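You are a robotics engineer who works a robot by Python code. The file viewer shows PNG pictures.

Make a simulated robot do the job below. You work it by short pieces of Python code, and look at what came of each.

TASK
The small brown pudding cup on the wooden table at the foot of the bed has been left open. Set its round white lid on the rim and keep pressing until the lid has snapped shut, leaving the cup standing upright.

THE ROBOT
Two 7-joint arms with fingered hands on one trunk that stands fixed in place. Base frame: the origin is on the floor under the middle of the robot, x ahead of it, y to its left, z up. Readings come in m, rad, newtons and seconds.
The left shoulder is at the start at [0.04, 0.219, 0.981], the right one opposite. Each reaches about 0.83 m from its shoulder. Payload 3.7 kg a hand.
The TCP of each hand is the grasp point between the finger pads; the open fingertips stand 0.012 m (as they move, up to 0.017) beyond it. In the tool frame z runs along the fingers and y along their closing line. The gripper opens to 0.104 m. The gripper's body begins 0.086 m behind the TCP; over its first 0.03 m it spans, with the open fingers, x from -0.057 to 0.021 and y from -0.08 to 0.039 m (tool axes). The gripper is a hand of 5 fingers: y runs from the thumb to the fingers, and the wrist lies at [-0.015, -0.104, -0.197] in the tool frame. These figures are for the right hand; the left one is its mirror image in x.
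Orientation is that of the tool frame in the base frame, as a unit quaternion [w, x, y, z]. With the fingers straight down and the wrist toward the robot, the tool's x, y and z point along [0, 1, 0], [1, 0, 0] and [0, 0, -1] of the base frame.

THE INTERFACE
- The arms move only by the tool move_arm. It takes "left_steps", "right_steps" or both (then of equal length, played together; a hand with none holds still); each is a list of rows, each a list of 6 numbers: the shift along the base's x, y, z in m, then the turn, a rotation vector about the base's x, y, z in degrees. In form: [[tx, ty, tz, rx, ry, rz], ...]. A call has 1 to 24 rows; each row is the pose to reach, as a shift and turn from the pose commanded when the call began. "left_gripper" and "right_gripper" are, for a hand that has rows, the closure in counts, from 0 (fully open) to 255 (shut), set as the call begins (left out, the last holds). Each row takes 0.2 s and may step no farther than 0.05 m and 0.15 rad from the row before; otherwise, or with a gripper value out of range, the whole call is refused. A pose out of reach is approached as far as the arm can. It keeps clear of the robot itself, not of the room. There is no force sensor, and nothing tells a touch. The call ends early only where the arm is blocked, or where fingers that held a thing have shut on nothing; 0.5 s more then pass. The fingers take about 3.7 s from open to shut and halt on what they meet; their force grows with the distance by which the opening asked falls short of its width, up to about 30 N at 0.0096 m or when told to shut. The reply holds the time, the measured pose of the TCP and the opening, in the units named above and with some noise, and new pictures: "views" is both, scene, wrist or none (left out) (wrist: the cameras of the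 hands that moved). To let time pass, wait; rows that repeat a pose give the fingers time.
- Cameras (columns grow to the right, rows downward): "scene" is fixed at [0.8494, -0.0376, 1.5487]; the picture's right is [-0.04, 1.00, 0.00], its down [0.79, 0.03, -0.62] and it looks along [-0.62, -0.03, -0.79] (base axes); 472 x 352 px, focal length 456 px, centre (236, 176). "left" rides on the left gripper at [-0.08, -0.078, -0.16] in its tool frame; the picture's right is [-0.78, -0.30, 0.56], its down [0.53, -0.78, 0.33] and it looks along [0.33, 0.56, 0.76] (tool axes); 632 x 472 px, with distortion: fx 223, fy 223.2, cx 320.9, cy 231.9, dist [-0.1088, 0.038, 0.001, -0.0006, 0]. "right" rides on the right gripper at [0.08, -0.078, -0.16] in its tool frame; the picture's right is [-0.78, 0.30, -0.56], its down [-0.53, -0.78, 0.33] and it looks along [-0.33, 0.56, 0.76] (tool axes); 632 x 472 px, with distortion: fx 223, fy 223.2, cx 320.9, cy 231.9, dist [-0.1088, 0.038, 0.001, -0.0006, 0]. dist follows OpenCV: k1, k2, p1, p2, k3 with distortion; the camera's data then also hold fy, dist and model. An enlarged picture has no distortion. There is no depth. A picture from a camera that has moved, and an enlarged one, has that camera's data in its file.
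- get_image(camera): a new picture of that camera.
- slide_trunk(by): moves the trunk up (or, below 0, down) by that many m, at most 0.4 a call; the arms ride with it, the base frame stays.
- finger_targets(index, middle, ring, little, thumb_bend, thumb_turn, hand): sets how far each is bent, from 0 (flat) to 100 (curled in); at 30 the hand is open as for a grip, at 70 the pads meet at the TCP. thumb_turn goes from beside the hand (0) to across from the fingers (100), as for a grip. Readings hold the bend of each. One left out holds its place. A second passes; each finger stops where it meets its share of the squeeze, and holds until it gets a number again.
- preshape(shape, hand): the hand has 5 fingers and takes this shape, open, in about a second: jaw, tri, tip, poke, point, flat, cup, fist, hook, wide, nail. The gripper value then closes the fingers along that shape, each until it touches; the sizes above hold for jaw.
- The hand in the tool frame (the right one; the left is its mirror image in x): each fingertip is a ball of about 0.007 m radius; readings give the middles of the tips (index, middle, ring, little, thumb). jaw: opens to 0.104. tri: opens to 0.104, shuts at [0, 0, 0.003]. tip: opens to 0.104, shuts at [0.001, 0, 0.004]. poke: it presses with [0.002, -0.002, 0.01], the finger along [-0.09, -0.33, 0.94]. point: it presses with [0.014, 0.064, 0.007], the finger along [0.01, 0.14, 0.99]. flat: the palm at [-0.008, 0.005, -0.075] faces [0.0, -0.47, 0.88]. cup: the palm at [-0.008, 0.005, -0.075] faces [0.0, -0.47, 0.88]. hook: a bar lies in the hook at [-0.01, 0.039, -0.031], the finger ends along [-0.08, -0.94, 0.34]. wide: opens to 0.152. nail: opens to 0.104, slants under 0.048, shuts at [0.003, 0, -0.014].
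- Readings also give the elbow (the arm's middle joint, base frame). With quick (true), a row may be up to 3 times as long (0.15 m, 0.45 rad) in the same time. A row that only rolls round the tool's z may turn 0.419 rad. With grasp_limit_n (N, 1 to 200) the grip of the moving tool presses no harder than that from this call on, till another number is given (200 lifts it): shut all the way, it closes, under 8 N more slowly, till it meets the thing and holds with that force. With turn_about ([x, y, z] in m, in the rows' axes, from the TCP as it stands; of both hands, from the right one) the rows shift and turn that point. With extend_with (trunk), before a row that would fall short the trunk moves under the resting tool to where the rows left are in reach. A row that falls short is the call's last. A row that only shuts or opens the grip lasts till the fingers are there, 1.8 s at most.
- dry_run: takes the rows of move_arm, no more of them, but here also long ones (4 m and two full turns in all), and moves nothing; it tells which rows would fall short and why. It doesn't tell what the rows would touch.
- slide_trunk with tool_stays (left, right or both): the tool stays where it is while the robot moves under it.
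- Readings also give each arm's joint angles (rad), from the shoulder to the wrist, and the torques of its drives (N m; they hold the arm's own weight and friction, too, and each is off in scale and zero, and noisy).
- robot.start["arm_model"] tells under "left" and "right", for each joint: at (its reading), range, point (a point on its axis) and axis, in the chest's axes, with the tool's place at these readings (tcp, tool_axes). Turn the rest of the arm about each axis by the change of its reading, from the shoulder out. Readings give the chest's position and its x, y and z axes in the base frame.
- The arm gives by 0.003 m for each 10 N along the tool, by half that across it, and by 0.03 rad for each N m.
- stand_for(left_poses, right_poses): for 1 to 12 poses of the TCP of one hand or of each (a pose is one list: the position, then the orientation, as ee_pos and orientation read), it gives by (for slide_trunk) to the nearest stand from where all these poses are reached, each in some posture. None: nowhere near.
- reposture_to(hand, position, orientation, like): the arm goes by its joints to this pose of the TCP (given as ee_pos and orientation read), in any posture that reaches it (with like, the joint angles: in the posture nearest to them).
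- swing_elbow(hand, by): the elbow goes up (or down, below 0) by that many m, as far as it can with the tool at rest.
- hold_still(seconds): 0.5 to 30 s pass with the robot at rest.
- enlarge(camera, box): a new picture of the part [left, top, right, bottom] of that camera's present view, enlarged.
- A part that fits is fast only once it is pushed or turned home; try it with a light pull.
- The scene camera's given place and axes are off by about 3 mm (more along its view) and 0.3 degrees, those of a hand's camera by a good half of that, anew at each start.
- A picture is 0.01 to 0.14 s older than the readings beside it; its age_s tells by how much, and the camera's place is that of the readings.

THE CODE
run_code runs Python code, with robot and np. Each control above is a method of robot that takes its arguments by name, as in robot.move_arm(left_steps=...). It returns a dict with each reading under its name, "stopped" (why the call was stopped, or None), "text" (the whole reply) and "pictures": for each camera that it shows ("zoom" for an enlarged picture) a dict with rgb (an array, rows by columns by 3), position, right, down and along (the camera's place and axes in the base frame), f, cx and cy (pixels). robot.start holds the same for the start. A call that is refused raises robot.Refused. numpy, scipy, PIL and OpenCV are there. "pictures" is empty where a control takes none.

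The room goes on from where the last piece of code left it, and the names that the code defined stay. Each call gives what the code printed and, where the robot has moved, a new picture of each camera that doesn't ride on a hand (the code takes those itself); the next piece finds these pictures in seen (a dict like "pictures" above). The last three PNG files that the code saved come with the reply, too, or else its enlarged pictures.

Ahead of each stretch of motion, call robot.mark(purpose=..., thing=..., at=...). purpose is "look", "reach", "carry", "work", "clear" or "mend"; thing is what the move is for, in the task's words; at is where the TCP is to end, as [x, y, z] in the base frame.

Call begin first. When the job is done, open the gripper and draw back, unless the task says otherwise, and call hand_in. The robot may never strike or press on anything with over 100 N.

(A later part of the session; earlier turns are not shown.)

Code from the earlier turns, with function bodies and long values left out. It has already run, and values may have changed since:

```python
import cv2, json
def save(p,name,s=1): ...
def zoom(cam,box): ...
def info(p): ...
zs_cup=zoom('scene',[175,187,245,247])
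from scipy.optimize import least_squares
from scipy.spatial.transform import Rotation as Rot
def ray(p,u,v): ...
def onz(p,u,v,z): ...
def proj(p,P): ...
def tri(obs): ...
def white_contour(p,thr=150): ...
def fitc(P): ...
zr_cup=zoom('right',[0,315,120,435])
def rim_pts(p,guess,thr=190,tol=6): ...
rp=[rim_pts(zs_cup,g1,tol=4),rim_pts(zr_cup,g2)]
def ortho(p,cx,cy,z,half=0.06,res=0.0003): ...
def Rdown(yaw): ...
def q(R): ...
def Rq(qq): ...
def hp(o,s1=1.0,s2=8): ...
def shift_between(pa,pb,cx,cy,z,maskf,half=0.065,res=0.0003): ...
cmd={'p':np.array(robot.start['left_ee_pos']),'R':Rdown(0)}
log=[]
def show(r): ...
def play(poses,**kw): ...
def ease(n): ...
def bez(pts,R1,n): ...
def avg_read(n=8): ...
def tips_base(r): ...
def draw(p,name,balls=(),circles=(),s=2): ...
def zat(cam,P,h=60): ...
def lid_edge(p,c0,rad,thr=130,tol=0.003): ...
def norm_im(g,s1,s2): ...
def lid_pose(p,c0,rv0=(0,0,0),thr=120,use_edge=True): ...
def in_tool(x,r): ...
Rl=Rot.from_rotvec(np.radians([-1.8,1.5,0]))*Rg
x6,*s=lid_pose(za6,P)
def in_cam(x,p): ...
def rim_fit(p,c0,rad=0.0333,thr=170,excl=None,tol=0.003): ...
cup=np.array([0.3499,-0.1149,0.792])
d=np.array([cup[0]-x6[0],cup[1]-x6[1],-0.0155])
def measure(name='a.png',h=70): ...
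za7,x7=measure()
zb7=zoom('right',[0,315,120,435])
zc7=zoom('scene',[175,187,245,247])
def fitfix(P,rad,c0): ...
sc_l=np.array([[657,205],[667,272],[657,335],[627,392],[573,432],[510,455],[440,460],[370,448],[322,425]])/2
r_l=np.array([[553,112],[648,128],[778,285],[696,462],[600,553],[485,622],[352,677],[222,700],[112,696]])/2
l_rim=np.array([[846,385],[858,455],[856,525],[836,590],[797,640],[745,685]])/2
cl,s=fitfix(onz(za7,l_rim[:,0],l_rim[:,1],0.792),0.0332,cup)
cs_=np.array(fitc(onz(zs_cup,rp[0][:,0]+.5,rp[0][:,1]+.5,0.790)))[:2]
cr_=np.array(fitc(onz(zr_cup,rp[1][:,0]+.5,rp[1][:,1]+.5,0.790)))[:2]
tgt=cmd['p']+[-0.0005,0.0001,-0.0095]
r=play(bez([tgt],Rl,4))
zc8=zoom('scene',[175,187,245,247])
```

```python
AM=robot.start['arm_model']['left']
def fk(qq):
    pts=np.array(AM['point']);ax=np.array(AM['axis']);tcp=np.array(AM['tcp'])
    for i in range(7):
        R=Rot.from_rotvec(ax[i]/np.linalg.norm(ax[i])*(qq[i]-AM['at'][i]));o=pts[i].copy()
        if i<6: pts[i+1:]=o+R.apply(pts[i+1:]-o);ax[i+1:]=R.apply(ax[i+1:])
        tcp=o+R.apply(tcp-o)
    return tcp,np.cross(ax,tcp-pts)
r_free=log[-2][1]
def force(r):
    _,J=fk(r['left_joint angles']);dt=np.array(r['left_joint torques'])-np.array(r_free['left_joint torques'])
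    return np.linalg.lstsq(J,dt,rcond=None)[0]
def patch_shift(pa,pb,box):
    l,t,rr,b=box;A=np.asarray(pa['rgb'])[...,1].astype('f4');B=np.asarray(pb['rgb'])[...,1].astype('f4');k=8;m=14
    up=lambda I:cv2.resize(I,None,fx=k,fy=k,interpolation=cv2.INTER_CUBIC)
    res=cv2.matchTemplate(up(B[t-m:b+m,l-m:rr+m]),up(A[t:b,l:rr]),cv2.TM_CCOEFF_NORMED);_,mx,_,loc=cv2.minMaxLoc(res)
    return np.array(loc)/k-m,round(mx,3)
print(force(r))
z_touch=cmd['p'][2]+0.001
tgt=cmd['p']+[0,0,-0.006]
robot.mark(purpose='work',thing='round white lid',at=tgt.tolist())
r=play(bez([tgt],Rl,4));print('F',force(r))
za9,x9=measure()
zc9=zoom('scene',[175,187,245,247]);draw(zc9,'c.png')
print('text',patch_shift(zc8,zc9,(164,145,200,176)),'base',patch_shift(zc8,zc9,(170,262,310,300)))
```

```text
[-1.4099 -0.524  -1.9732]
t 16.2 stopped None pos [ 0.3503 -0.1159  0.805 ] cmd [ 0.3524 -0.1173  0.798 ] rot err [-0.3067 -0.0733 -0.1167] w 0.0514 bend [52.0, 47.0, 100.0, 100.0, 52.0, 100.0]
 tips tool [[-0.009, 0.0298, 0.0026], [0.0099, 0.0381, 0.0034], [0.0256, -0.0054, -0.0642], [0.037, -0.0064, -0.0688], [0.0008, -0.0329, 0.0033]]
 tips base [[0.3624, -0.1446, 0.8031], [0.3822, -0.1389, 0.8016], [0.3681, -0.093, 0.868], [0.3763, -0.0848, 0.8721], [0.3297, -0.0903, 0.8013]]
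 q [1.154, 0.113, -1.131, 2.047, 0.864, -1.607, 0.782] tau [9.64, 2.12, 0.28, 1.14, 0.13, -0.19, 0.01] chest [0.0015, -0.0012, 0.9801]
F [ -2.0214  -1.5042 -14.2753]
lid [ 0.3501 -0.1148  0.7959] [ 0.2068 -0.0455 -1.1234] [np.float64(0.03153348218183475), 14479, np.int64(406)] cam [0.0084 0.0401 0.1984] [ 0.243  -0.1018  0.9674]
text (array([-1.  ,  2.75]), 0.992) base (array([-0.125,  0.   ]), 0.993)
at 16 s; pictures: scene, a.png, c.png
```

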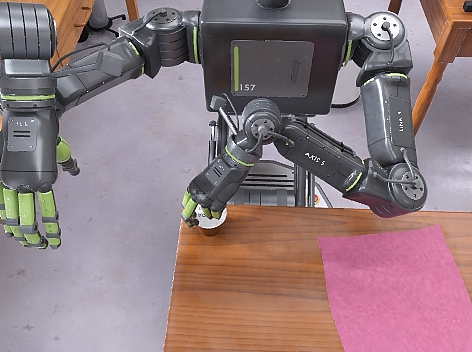

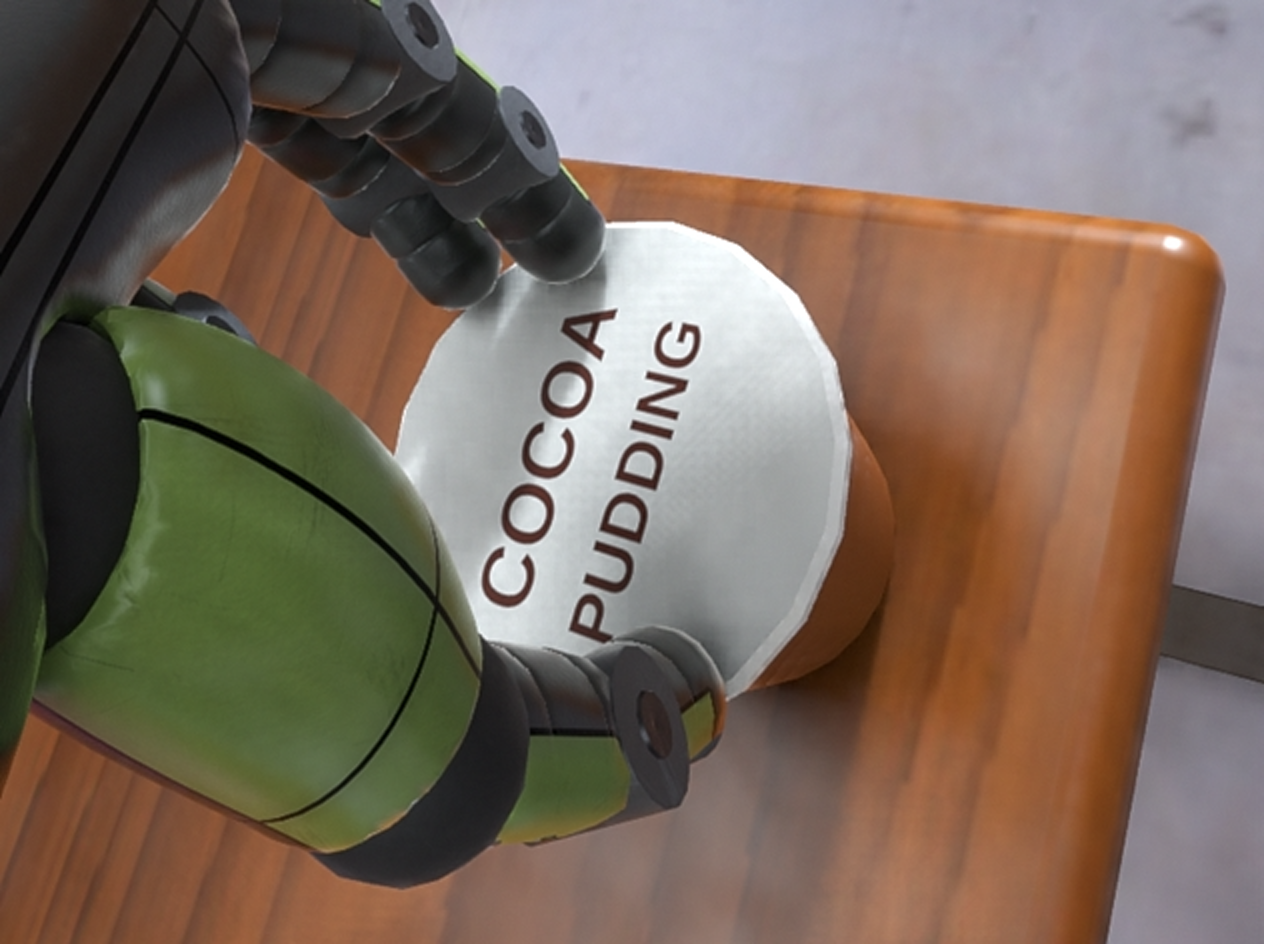

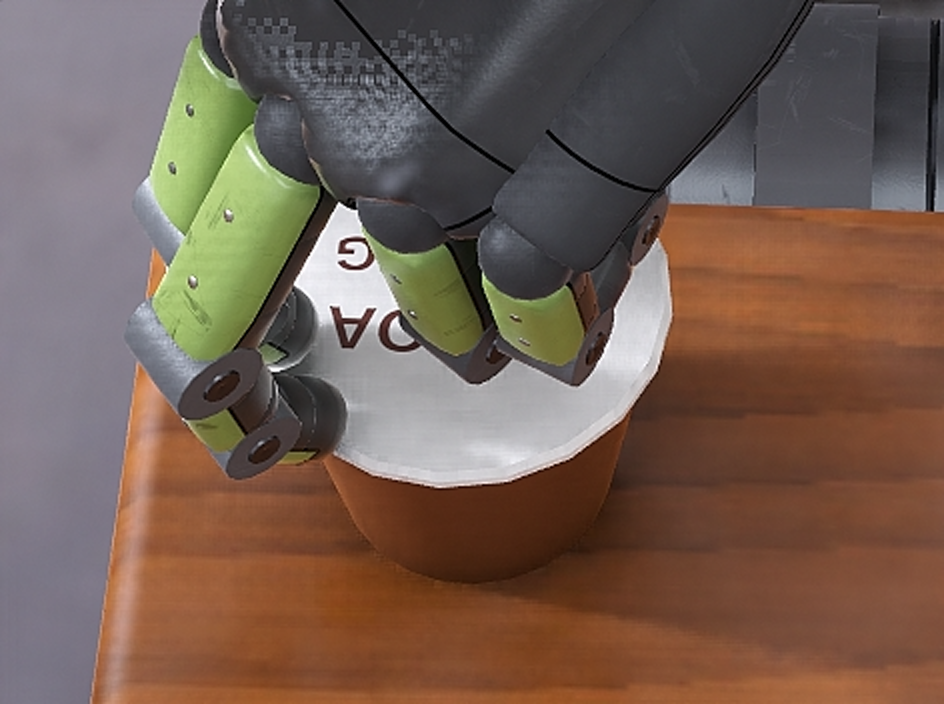

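```python
tgt=cmd['p']+[0,0,-0.007]
robot.mark(purpose='work',thing='round white lid',at=tgt.tolist())
r=play(bez([tgt],Rl,5));print('F',force(r))
za10,x10=measure()
zc10=zoom('scene',[175,187,245,247]);draw(zc10,'c.png')
print('text',patch_shift(zc8,zc10,(164,145,200,176)),'base',patch_shift(zc8,zc10,(170,262,310,300)))
```

```text
t 17.4 stopped None pos [ 0.3497 -0.1163  0.8041] cmd [ 0.3524 -0.1173  0.791 ] rot err [-0.4849 -0.2605 -0.2192] w 0.0521 bend [53.0, 48.0, 100.0, 100.0, 51.0, 100.0]
 tips tool [[-0.0092, 0.0299, 0.0034], [0.0084, 0.0365, 0.0037], [0.0256, -0.0054, -0.0642], [0.037, -0.0064, -0.0688], [0.001, -0.0345, 0.003]]
 tips base [[0.3617, -0.1453, 0.8016], [0.3794, -0.1391, 0.8007], [0.3673, -0.0932, 0.8671], [0.3755, -0.085, 0.8712], [0.3283, -0.0893, 0.8005]]
 q [1.15, 0.115, -1.131, 2.044, 0.857, -1.599, 0.778] tau [7.47, 2.54, -2.77, -1.02, 0.53, -0.91, -0.25] chest [0.0002, -0.0012, 0.9799]
F [  0.3518  -5.1693 -23.9549]
lid [ 0.3512 -0.1157  0.7955] [ 0.2098 -0.1287 -1.3649] [np.float64(0.031217130380318935), 14249, np.int64(411)] cam [0.0083 0.0404 0.1979] [ 0.2438 -0.102   0.9662]
text (array([-1.25 ,  2.875]), 0.981) base (array([-0.25,  0.  ]), 0.992)
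at 17 s; pictures: scene, a.png, c.png
```

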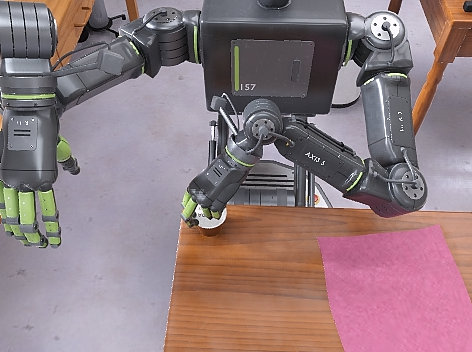

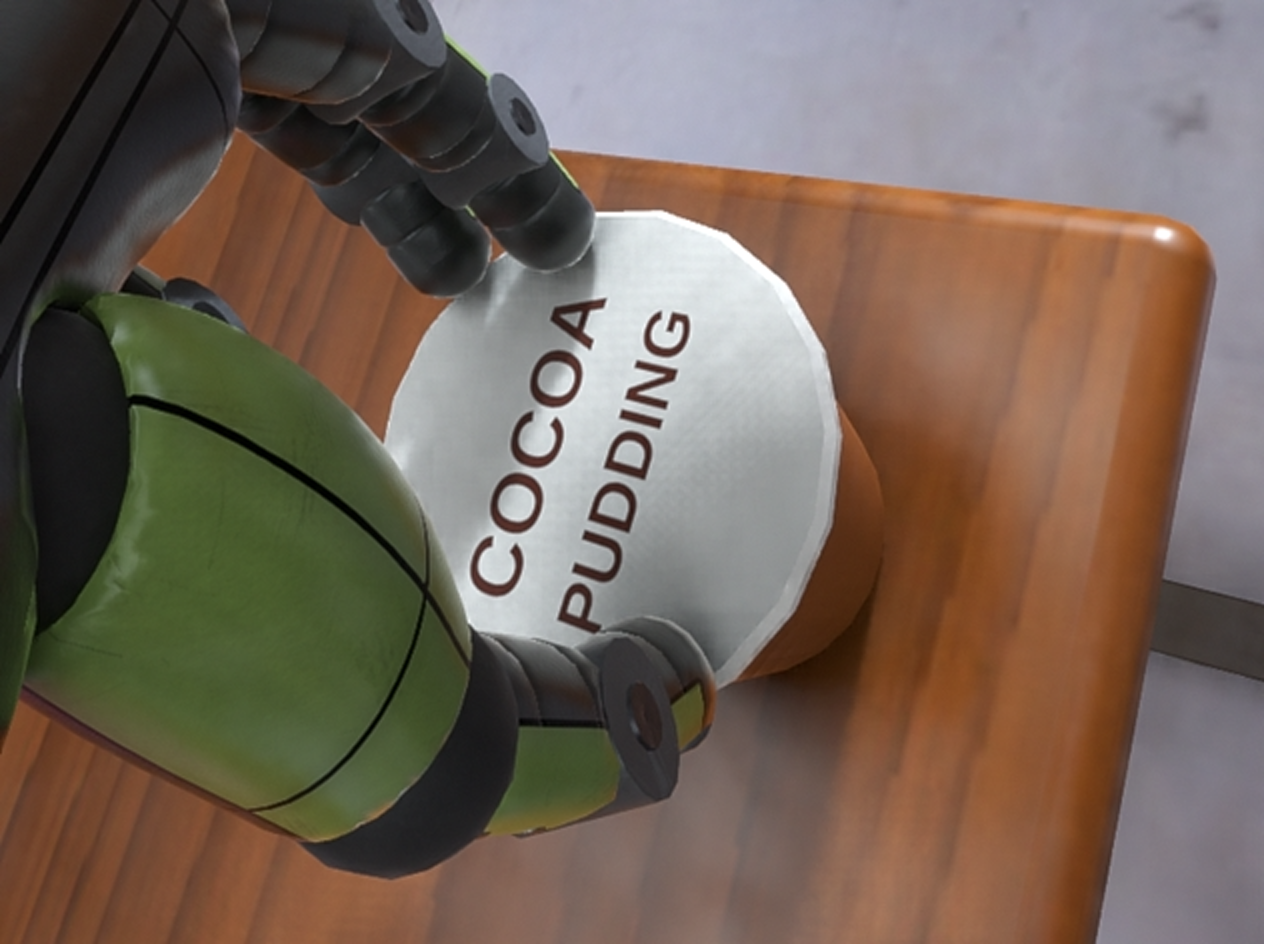

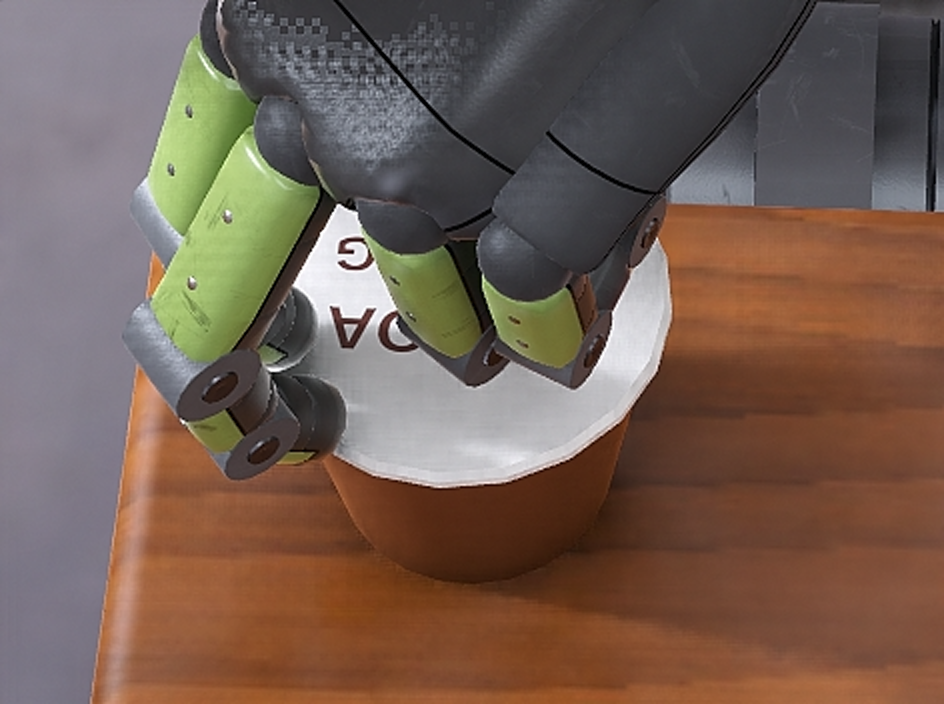

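```python
tgt=cmd['p'].copy();tgt[2]=0.8075
robot.mark(purpose='work',thing='round white lid',at=tgt.tolist())
r=play(bez([cmd['p'].copy(),tgt],Rl,7));print('F',force(r))
za11,x11=measure()
zc11=zoom('scene',[175,187,245,247]);draw(zc11,'c.png')
print('text',patch_shift(zc10,zc11,(164,147,198,178)),'base',patch_shift(zc10,zc11,(170,262,310,300)))
```

```text
t 19.1 stopped None pos [ 0.3504 -0.1153  0.8094] cmd [ 0.3524 -0.1173  0.8075] rot err [ 0.1904  0.2292 -0.2358] w 0.051 bend [52.0, 47.0, 100.0, 100.0, 52.0, 100.0]
 tips tool [[-0.009, 0.0301, 0.0046], [0.0087, 0.0372, 0.0041], [0.0256, -0.0054, -0.0642], [0.037, -0.0064, -0.0688], [0.0, -0.0321, 0.003]]
 tips base [[0.3626, -0.1443, 0.8052], [0.3808, -0.1384, 0.805], [0.3686, -0.093, 0.8725], [0.3768, -0.0848, 0.8766], [0.3298, -0.0907, 0.8063]]
 q [1.166, 0.105, -1.122, 2.04, 0.88, -1.623, 0.784] tau [15.87, 0.78, 5.69, 2.44, -0.71, 0.83, 0.04] chest [0.001, -0.0015, 0.9798]
F [-0.7571  0.5145  2.7646]
lid [ 0.3498 -0.1167  0.8   ] [ 2.3755 -2.1005 -0.8174] [np.float64(0.029499899113372), 14444, np.int64(423)] cam [0.0091 0.0399 0.1995] [ 0.2436 -0.1042  0.9733]
text (array([-4.   , -5.125]), 0.971) base (array([-1.625,  1.625]), 0.95)
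at 19 s; pictures: scene, a.png, c.png
```

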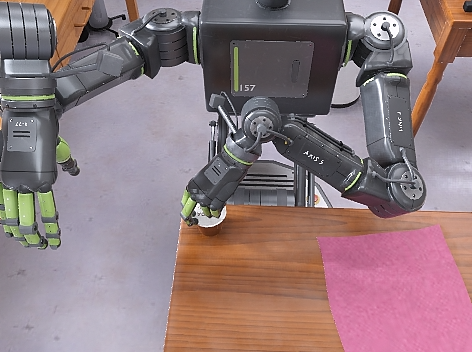

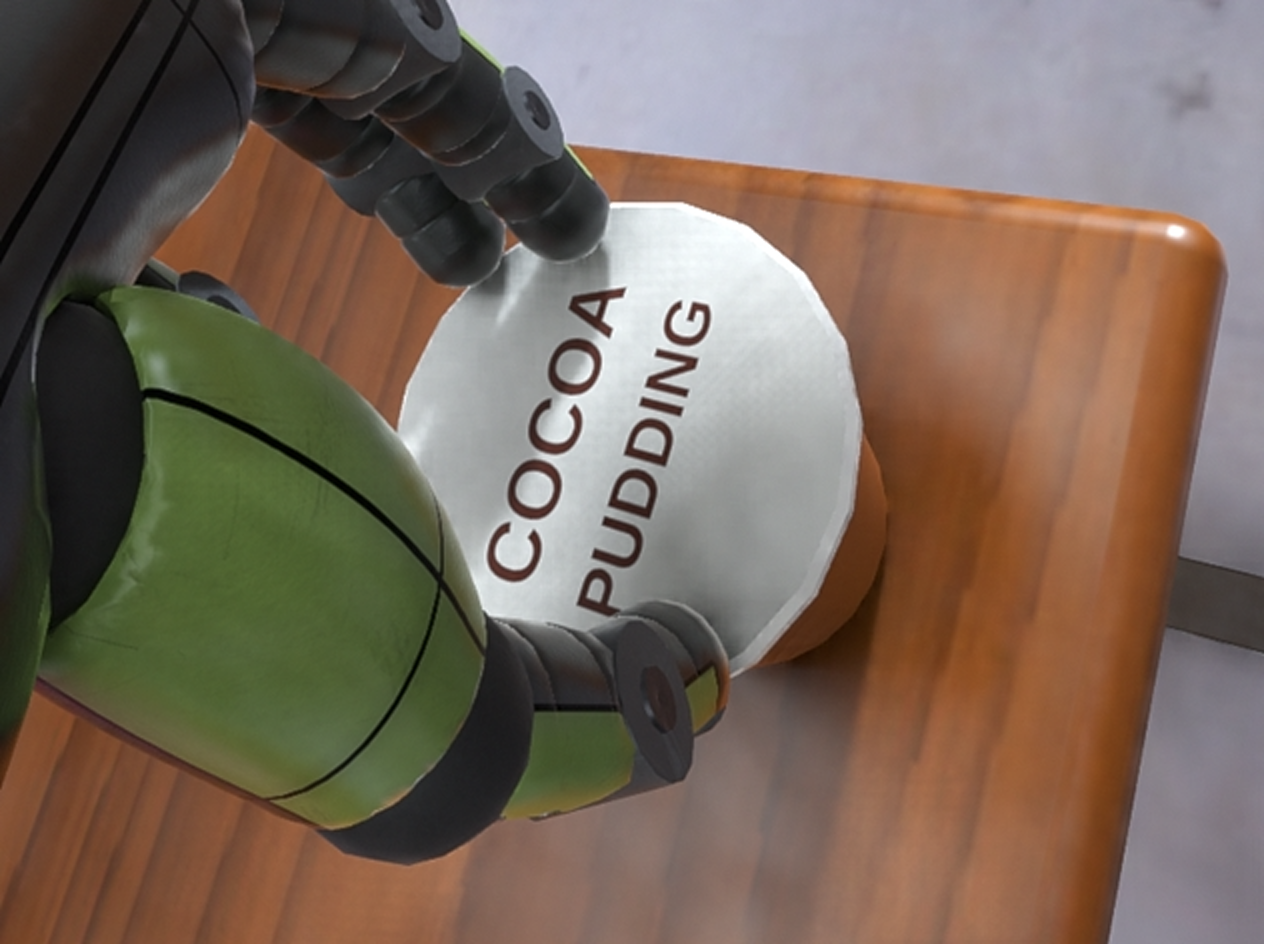

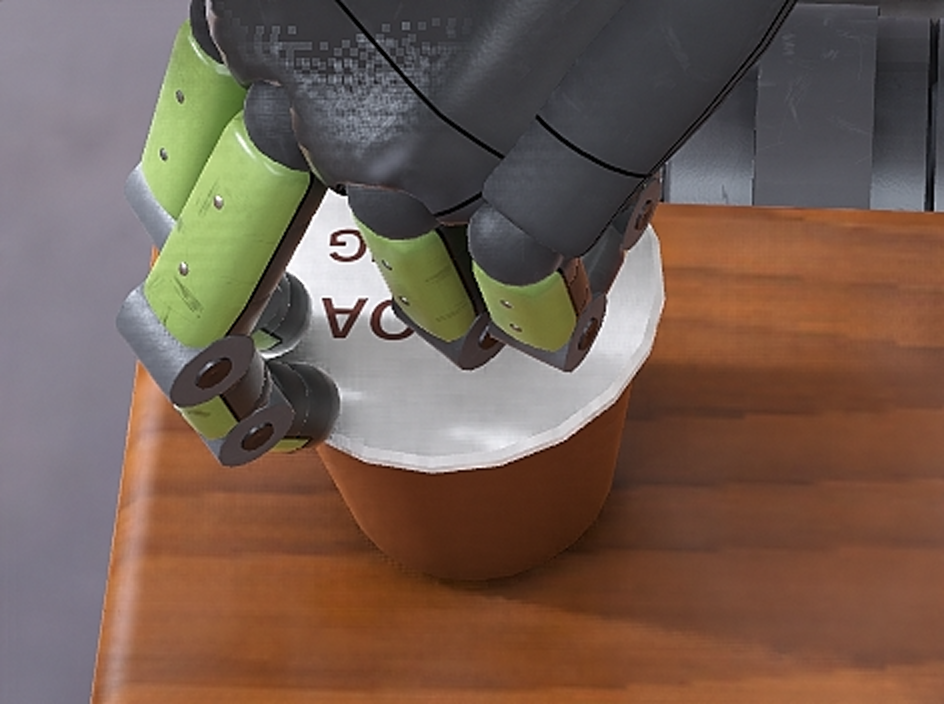

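```python
tgt=cmd['p'].copy();tgt[2]=0.8028
robot.mark(purpose='carry',thing='pudding cup',at=tgt.tolist())
r=play(bez([tgt],Rl,3));print('F',force(r))
za12,x12=measure()
if x12[2]<0.7972 and np.linalg.norm(np.degrees(x12[3:5]))<2:
    robot.mark(purpose='clear',thing='round white lid',at=tgt.tolist())
    r=play([(tgt,Rl)],left_gripper=35)
    za13,x13=measure()
zc13=zoom('scene',[175,187,245,247]);draw(zc13,'c.png')
print('base',patch_shift(zc10,zc13,(170,262,310,300)))
```

```text
t 19.9 stopped None pos [ 0.3513 -0.1162  0.8055] cmd [ 0.3524 -0.1173  0.8028] rot err [-0.0249  0.1508 -0.2317] w 0.051 bend [52.0, 47.0, 100.0, 100.0, 52.0, 100.0]
 tips tool [[-0.009, 0.0301, 0.0046], [0.0087, 0.0372, 0.0041], [0.0256, -0.0054, -0.0642], [0.037, -0.0064, -0.0688], [0.0003, -0.033, 0.0025]]
 tips base [[0.3635, -0.1452, 0.8015], [0.3817, -0.1394, 0.8013], [0.3694, -0.0937, 0.8685], [0.3776, -0.0855, 0.8726], [0.3303, -0.0907, 0.8028]]
 q [1.157, 0.11, -1.127, 2.042, 0.869, -1.614, 0.78] tau [13.94, -0.03, 3.54, 2.19, -0.49, 0.8, 0.02] chest [0.0009, -0.0012, 0.9799]
F [-1.6444 -2.8959 -3.1405]
lid [ 0.3519 -0.1169  0.7965] [ 0.1281 -0.1512 -0.8605] [np.float64(0.029022683183631305), 13307, np.int64(408)] cam [0.0088 0.0398 0.199 ] [ 0.2452 -0.1041  0.9689]
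t 21.0 stopped None pos [ 0.3506 -0.1164  0.8028] cmd [ 0.3524 -0.1173  0.8028] rot err [ 0.0435  0.2977 -0.2349] w 0.0921 bend [35.0, 35.0, 95.0, 96.0, 34.0, 98.0]
 tips tool [[-0.0088, 0.0514, 0.0035], [0.0088, 0.0515, 0.0038], [0.0257, -0.008, -0.0545], [0.0351, -0.0086, -0.062], [-0.0002, -0.0535, 0.0026]]
 tips base [[0.3766, -0.1616, 0.7999], [0.3902, -0.1505, 0.7988], [0.3669, -0.0922, 0.8561], [0.374, -0.0855, 0.8632], [0.3161, -0.0755, 0.8]]
 q [1.155, 0.11, -1.131, 2.04, 0.869, -1.614, 0.78] tau [15.78, 0.76, 4.87, 2.43, -0.79, 0.79, 0.03] chest [0.0009, -0.0014, 0.9798]
lid [ 0.3516 -0.1159  0.796 ] [ 0.0829 -0.0882 -0.4734] [np.float64(0.02460117170011421), 15974, np.int64(455)] cam [0.0076 0.0393 0.1981] [ 0.2448 -0.1036  0.9672]
base (array([-2.375,  1.25 ]), 0.974)
at 21 s; pictures: scene, a.png, c.png
```

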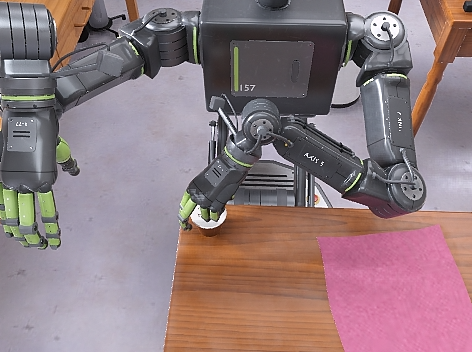

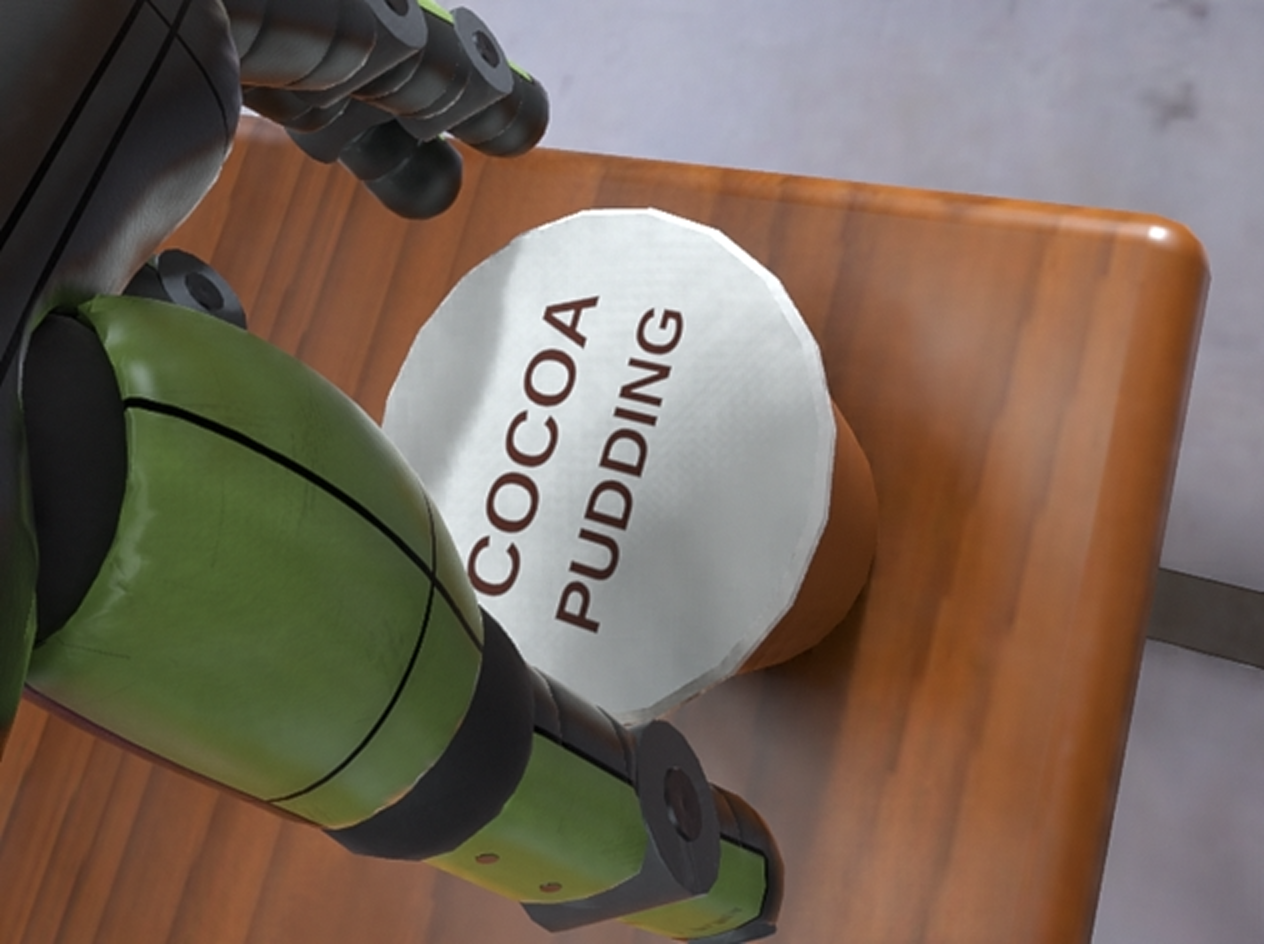

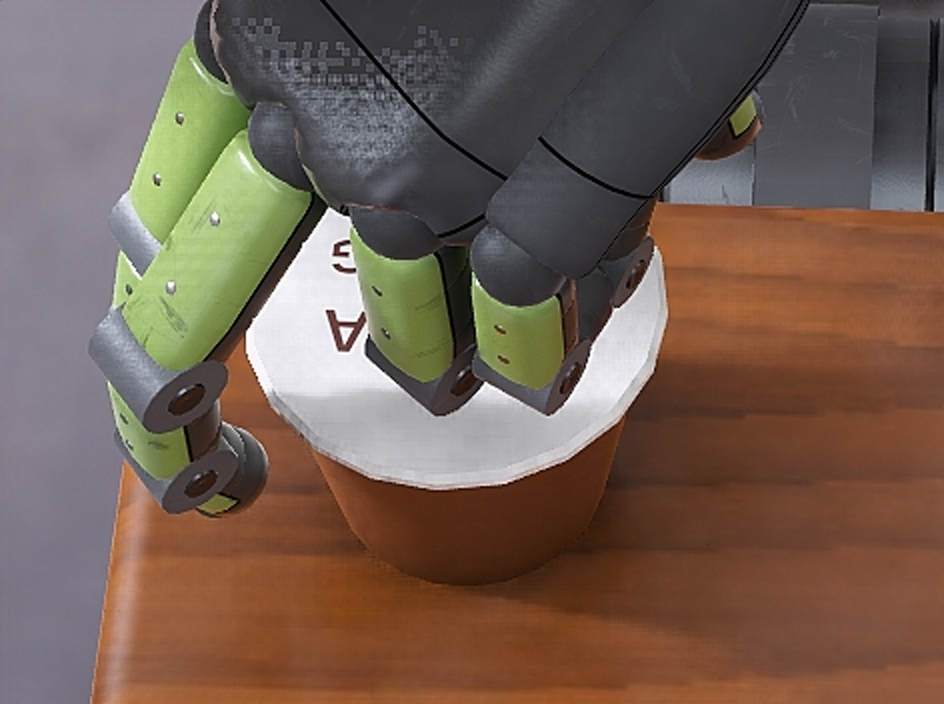

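```python
tgt=np.array([0.44,0.02,0.93])
robot.mark(purpose='clear',thing='pudding cup',at=tgt.tolist())
r=play(bez([cmd['p']+[0,0,0.07],cmd['p']+[0.01,0.015,0.12],tgt],Rdown(-40),10),left_gripper=0)
zc14=zoom('scene',[175,187,245,247]);draw(zc14,'c.png')
zb14=zoom('right',[0,315,120,435]);draw(zb14,'b.png')
x,*s=lid_pose(zc14,[0.3515,-0.113,0.7935],thr=160);print(x[:3],np.degrees(x[3:]),s)
```

```text
t 23.5 stopped None pos [0.4373 0.0187 0.9317] cmd [0.44 0.02 0.93] rot err [-0.      0.     -0.2016] w 0.0985 bend [30.0, 30.0, 95.0, 96.0, 34.0, 98.0]
 tips tool [[-0.0087, 0.0583, 0.0033], [0.0087, 0.0588, 0.004], [0.0257, -0.008, -0.0545], [0.0351, -0.0086, -0.062], [0.0002, -0.0587, 0.0032]]
 tips base [[0.4762, -0.0256, 0.9284], [0.4878, -0.0126, 0.9277], [0.4478, 0.0435, 0.9862], [0.4534, 0.0511, 0.9937], [0.3926, 0.0567, 0.9285]]
 q [1.536, 0.483, -1.016, 1.946, 1.307, -1.593, 0.679] tau [16.86, 1.44, 5.08, -0.2, -0.8, 0.7, 0.09] chest [0.0012, -0.001, 0.9826]
[ 0.3471 -0.1135  0.7897] [ 0.3929  0.0814 -0.6805] [np.float64(0.03124970886452383), 16700, np.int64(450)]
at 23 s; pictures: scene, c.png, b.png
```

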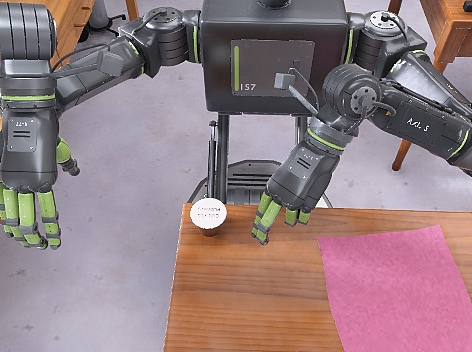

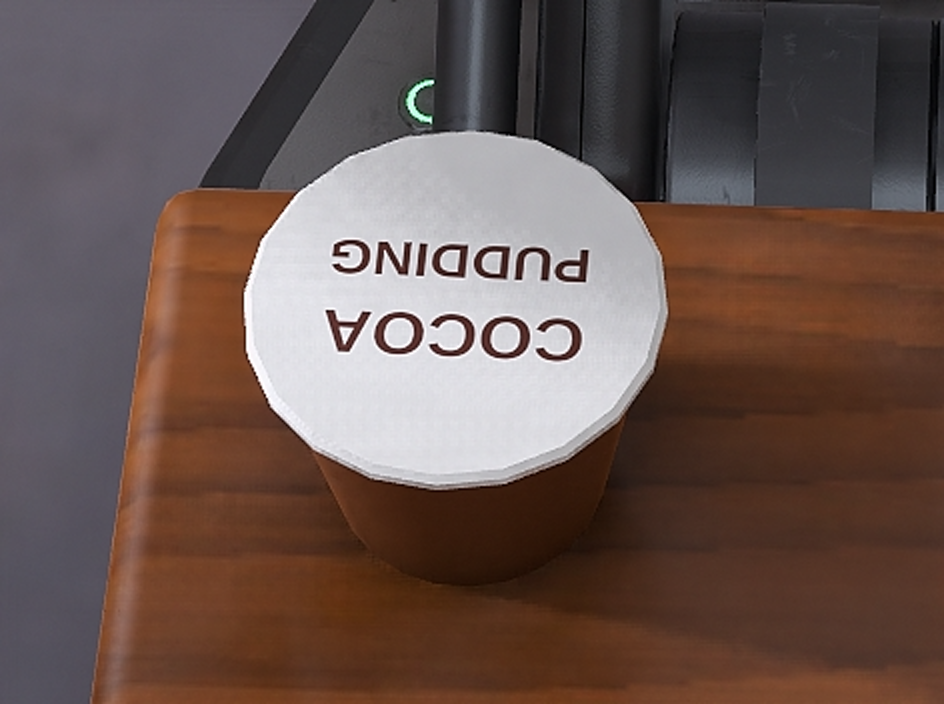

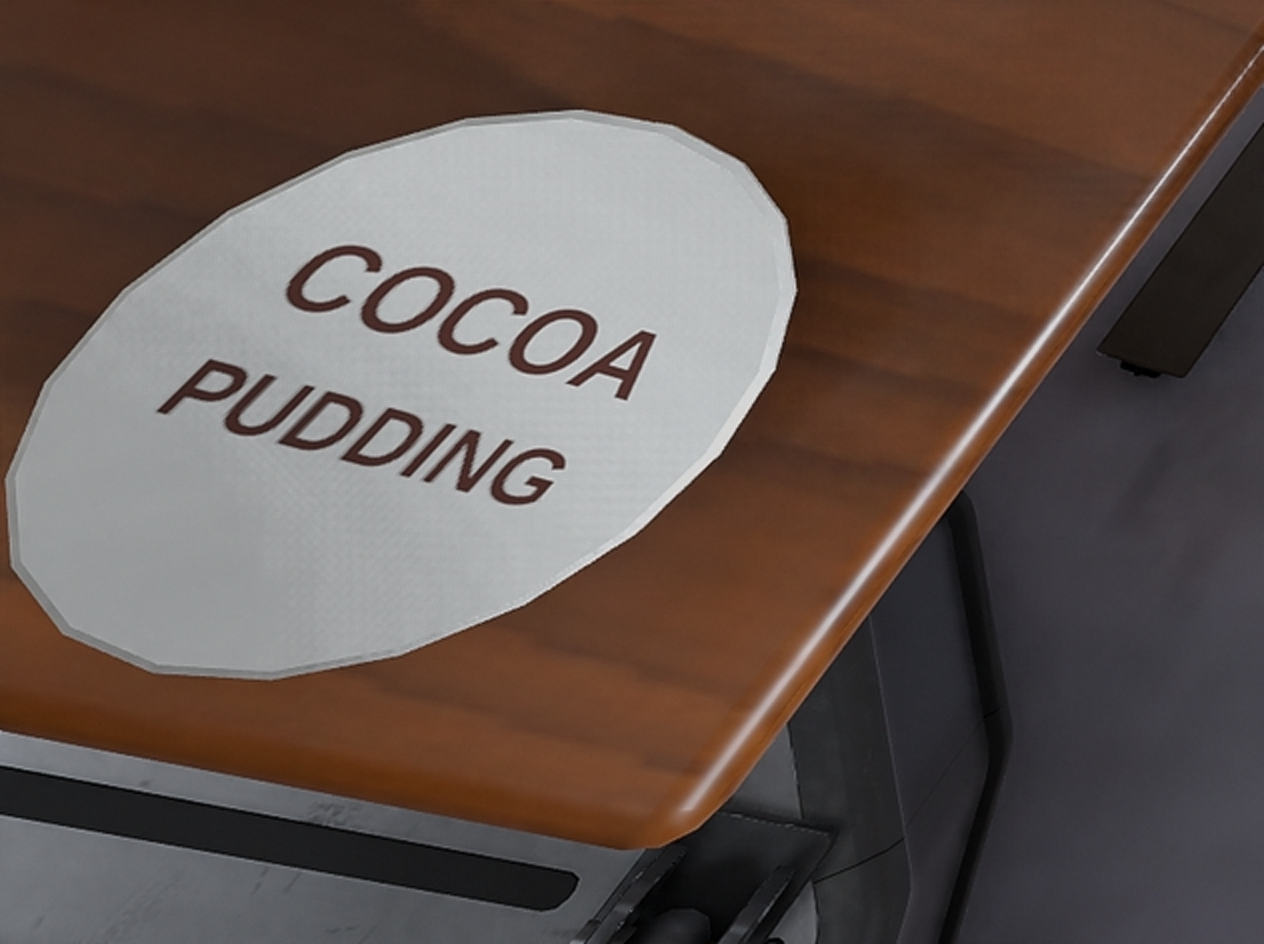

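Request:
hand_in()

```text
Handed in.
```

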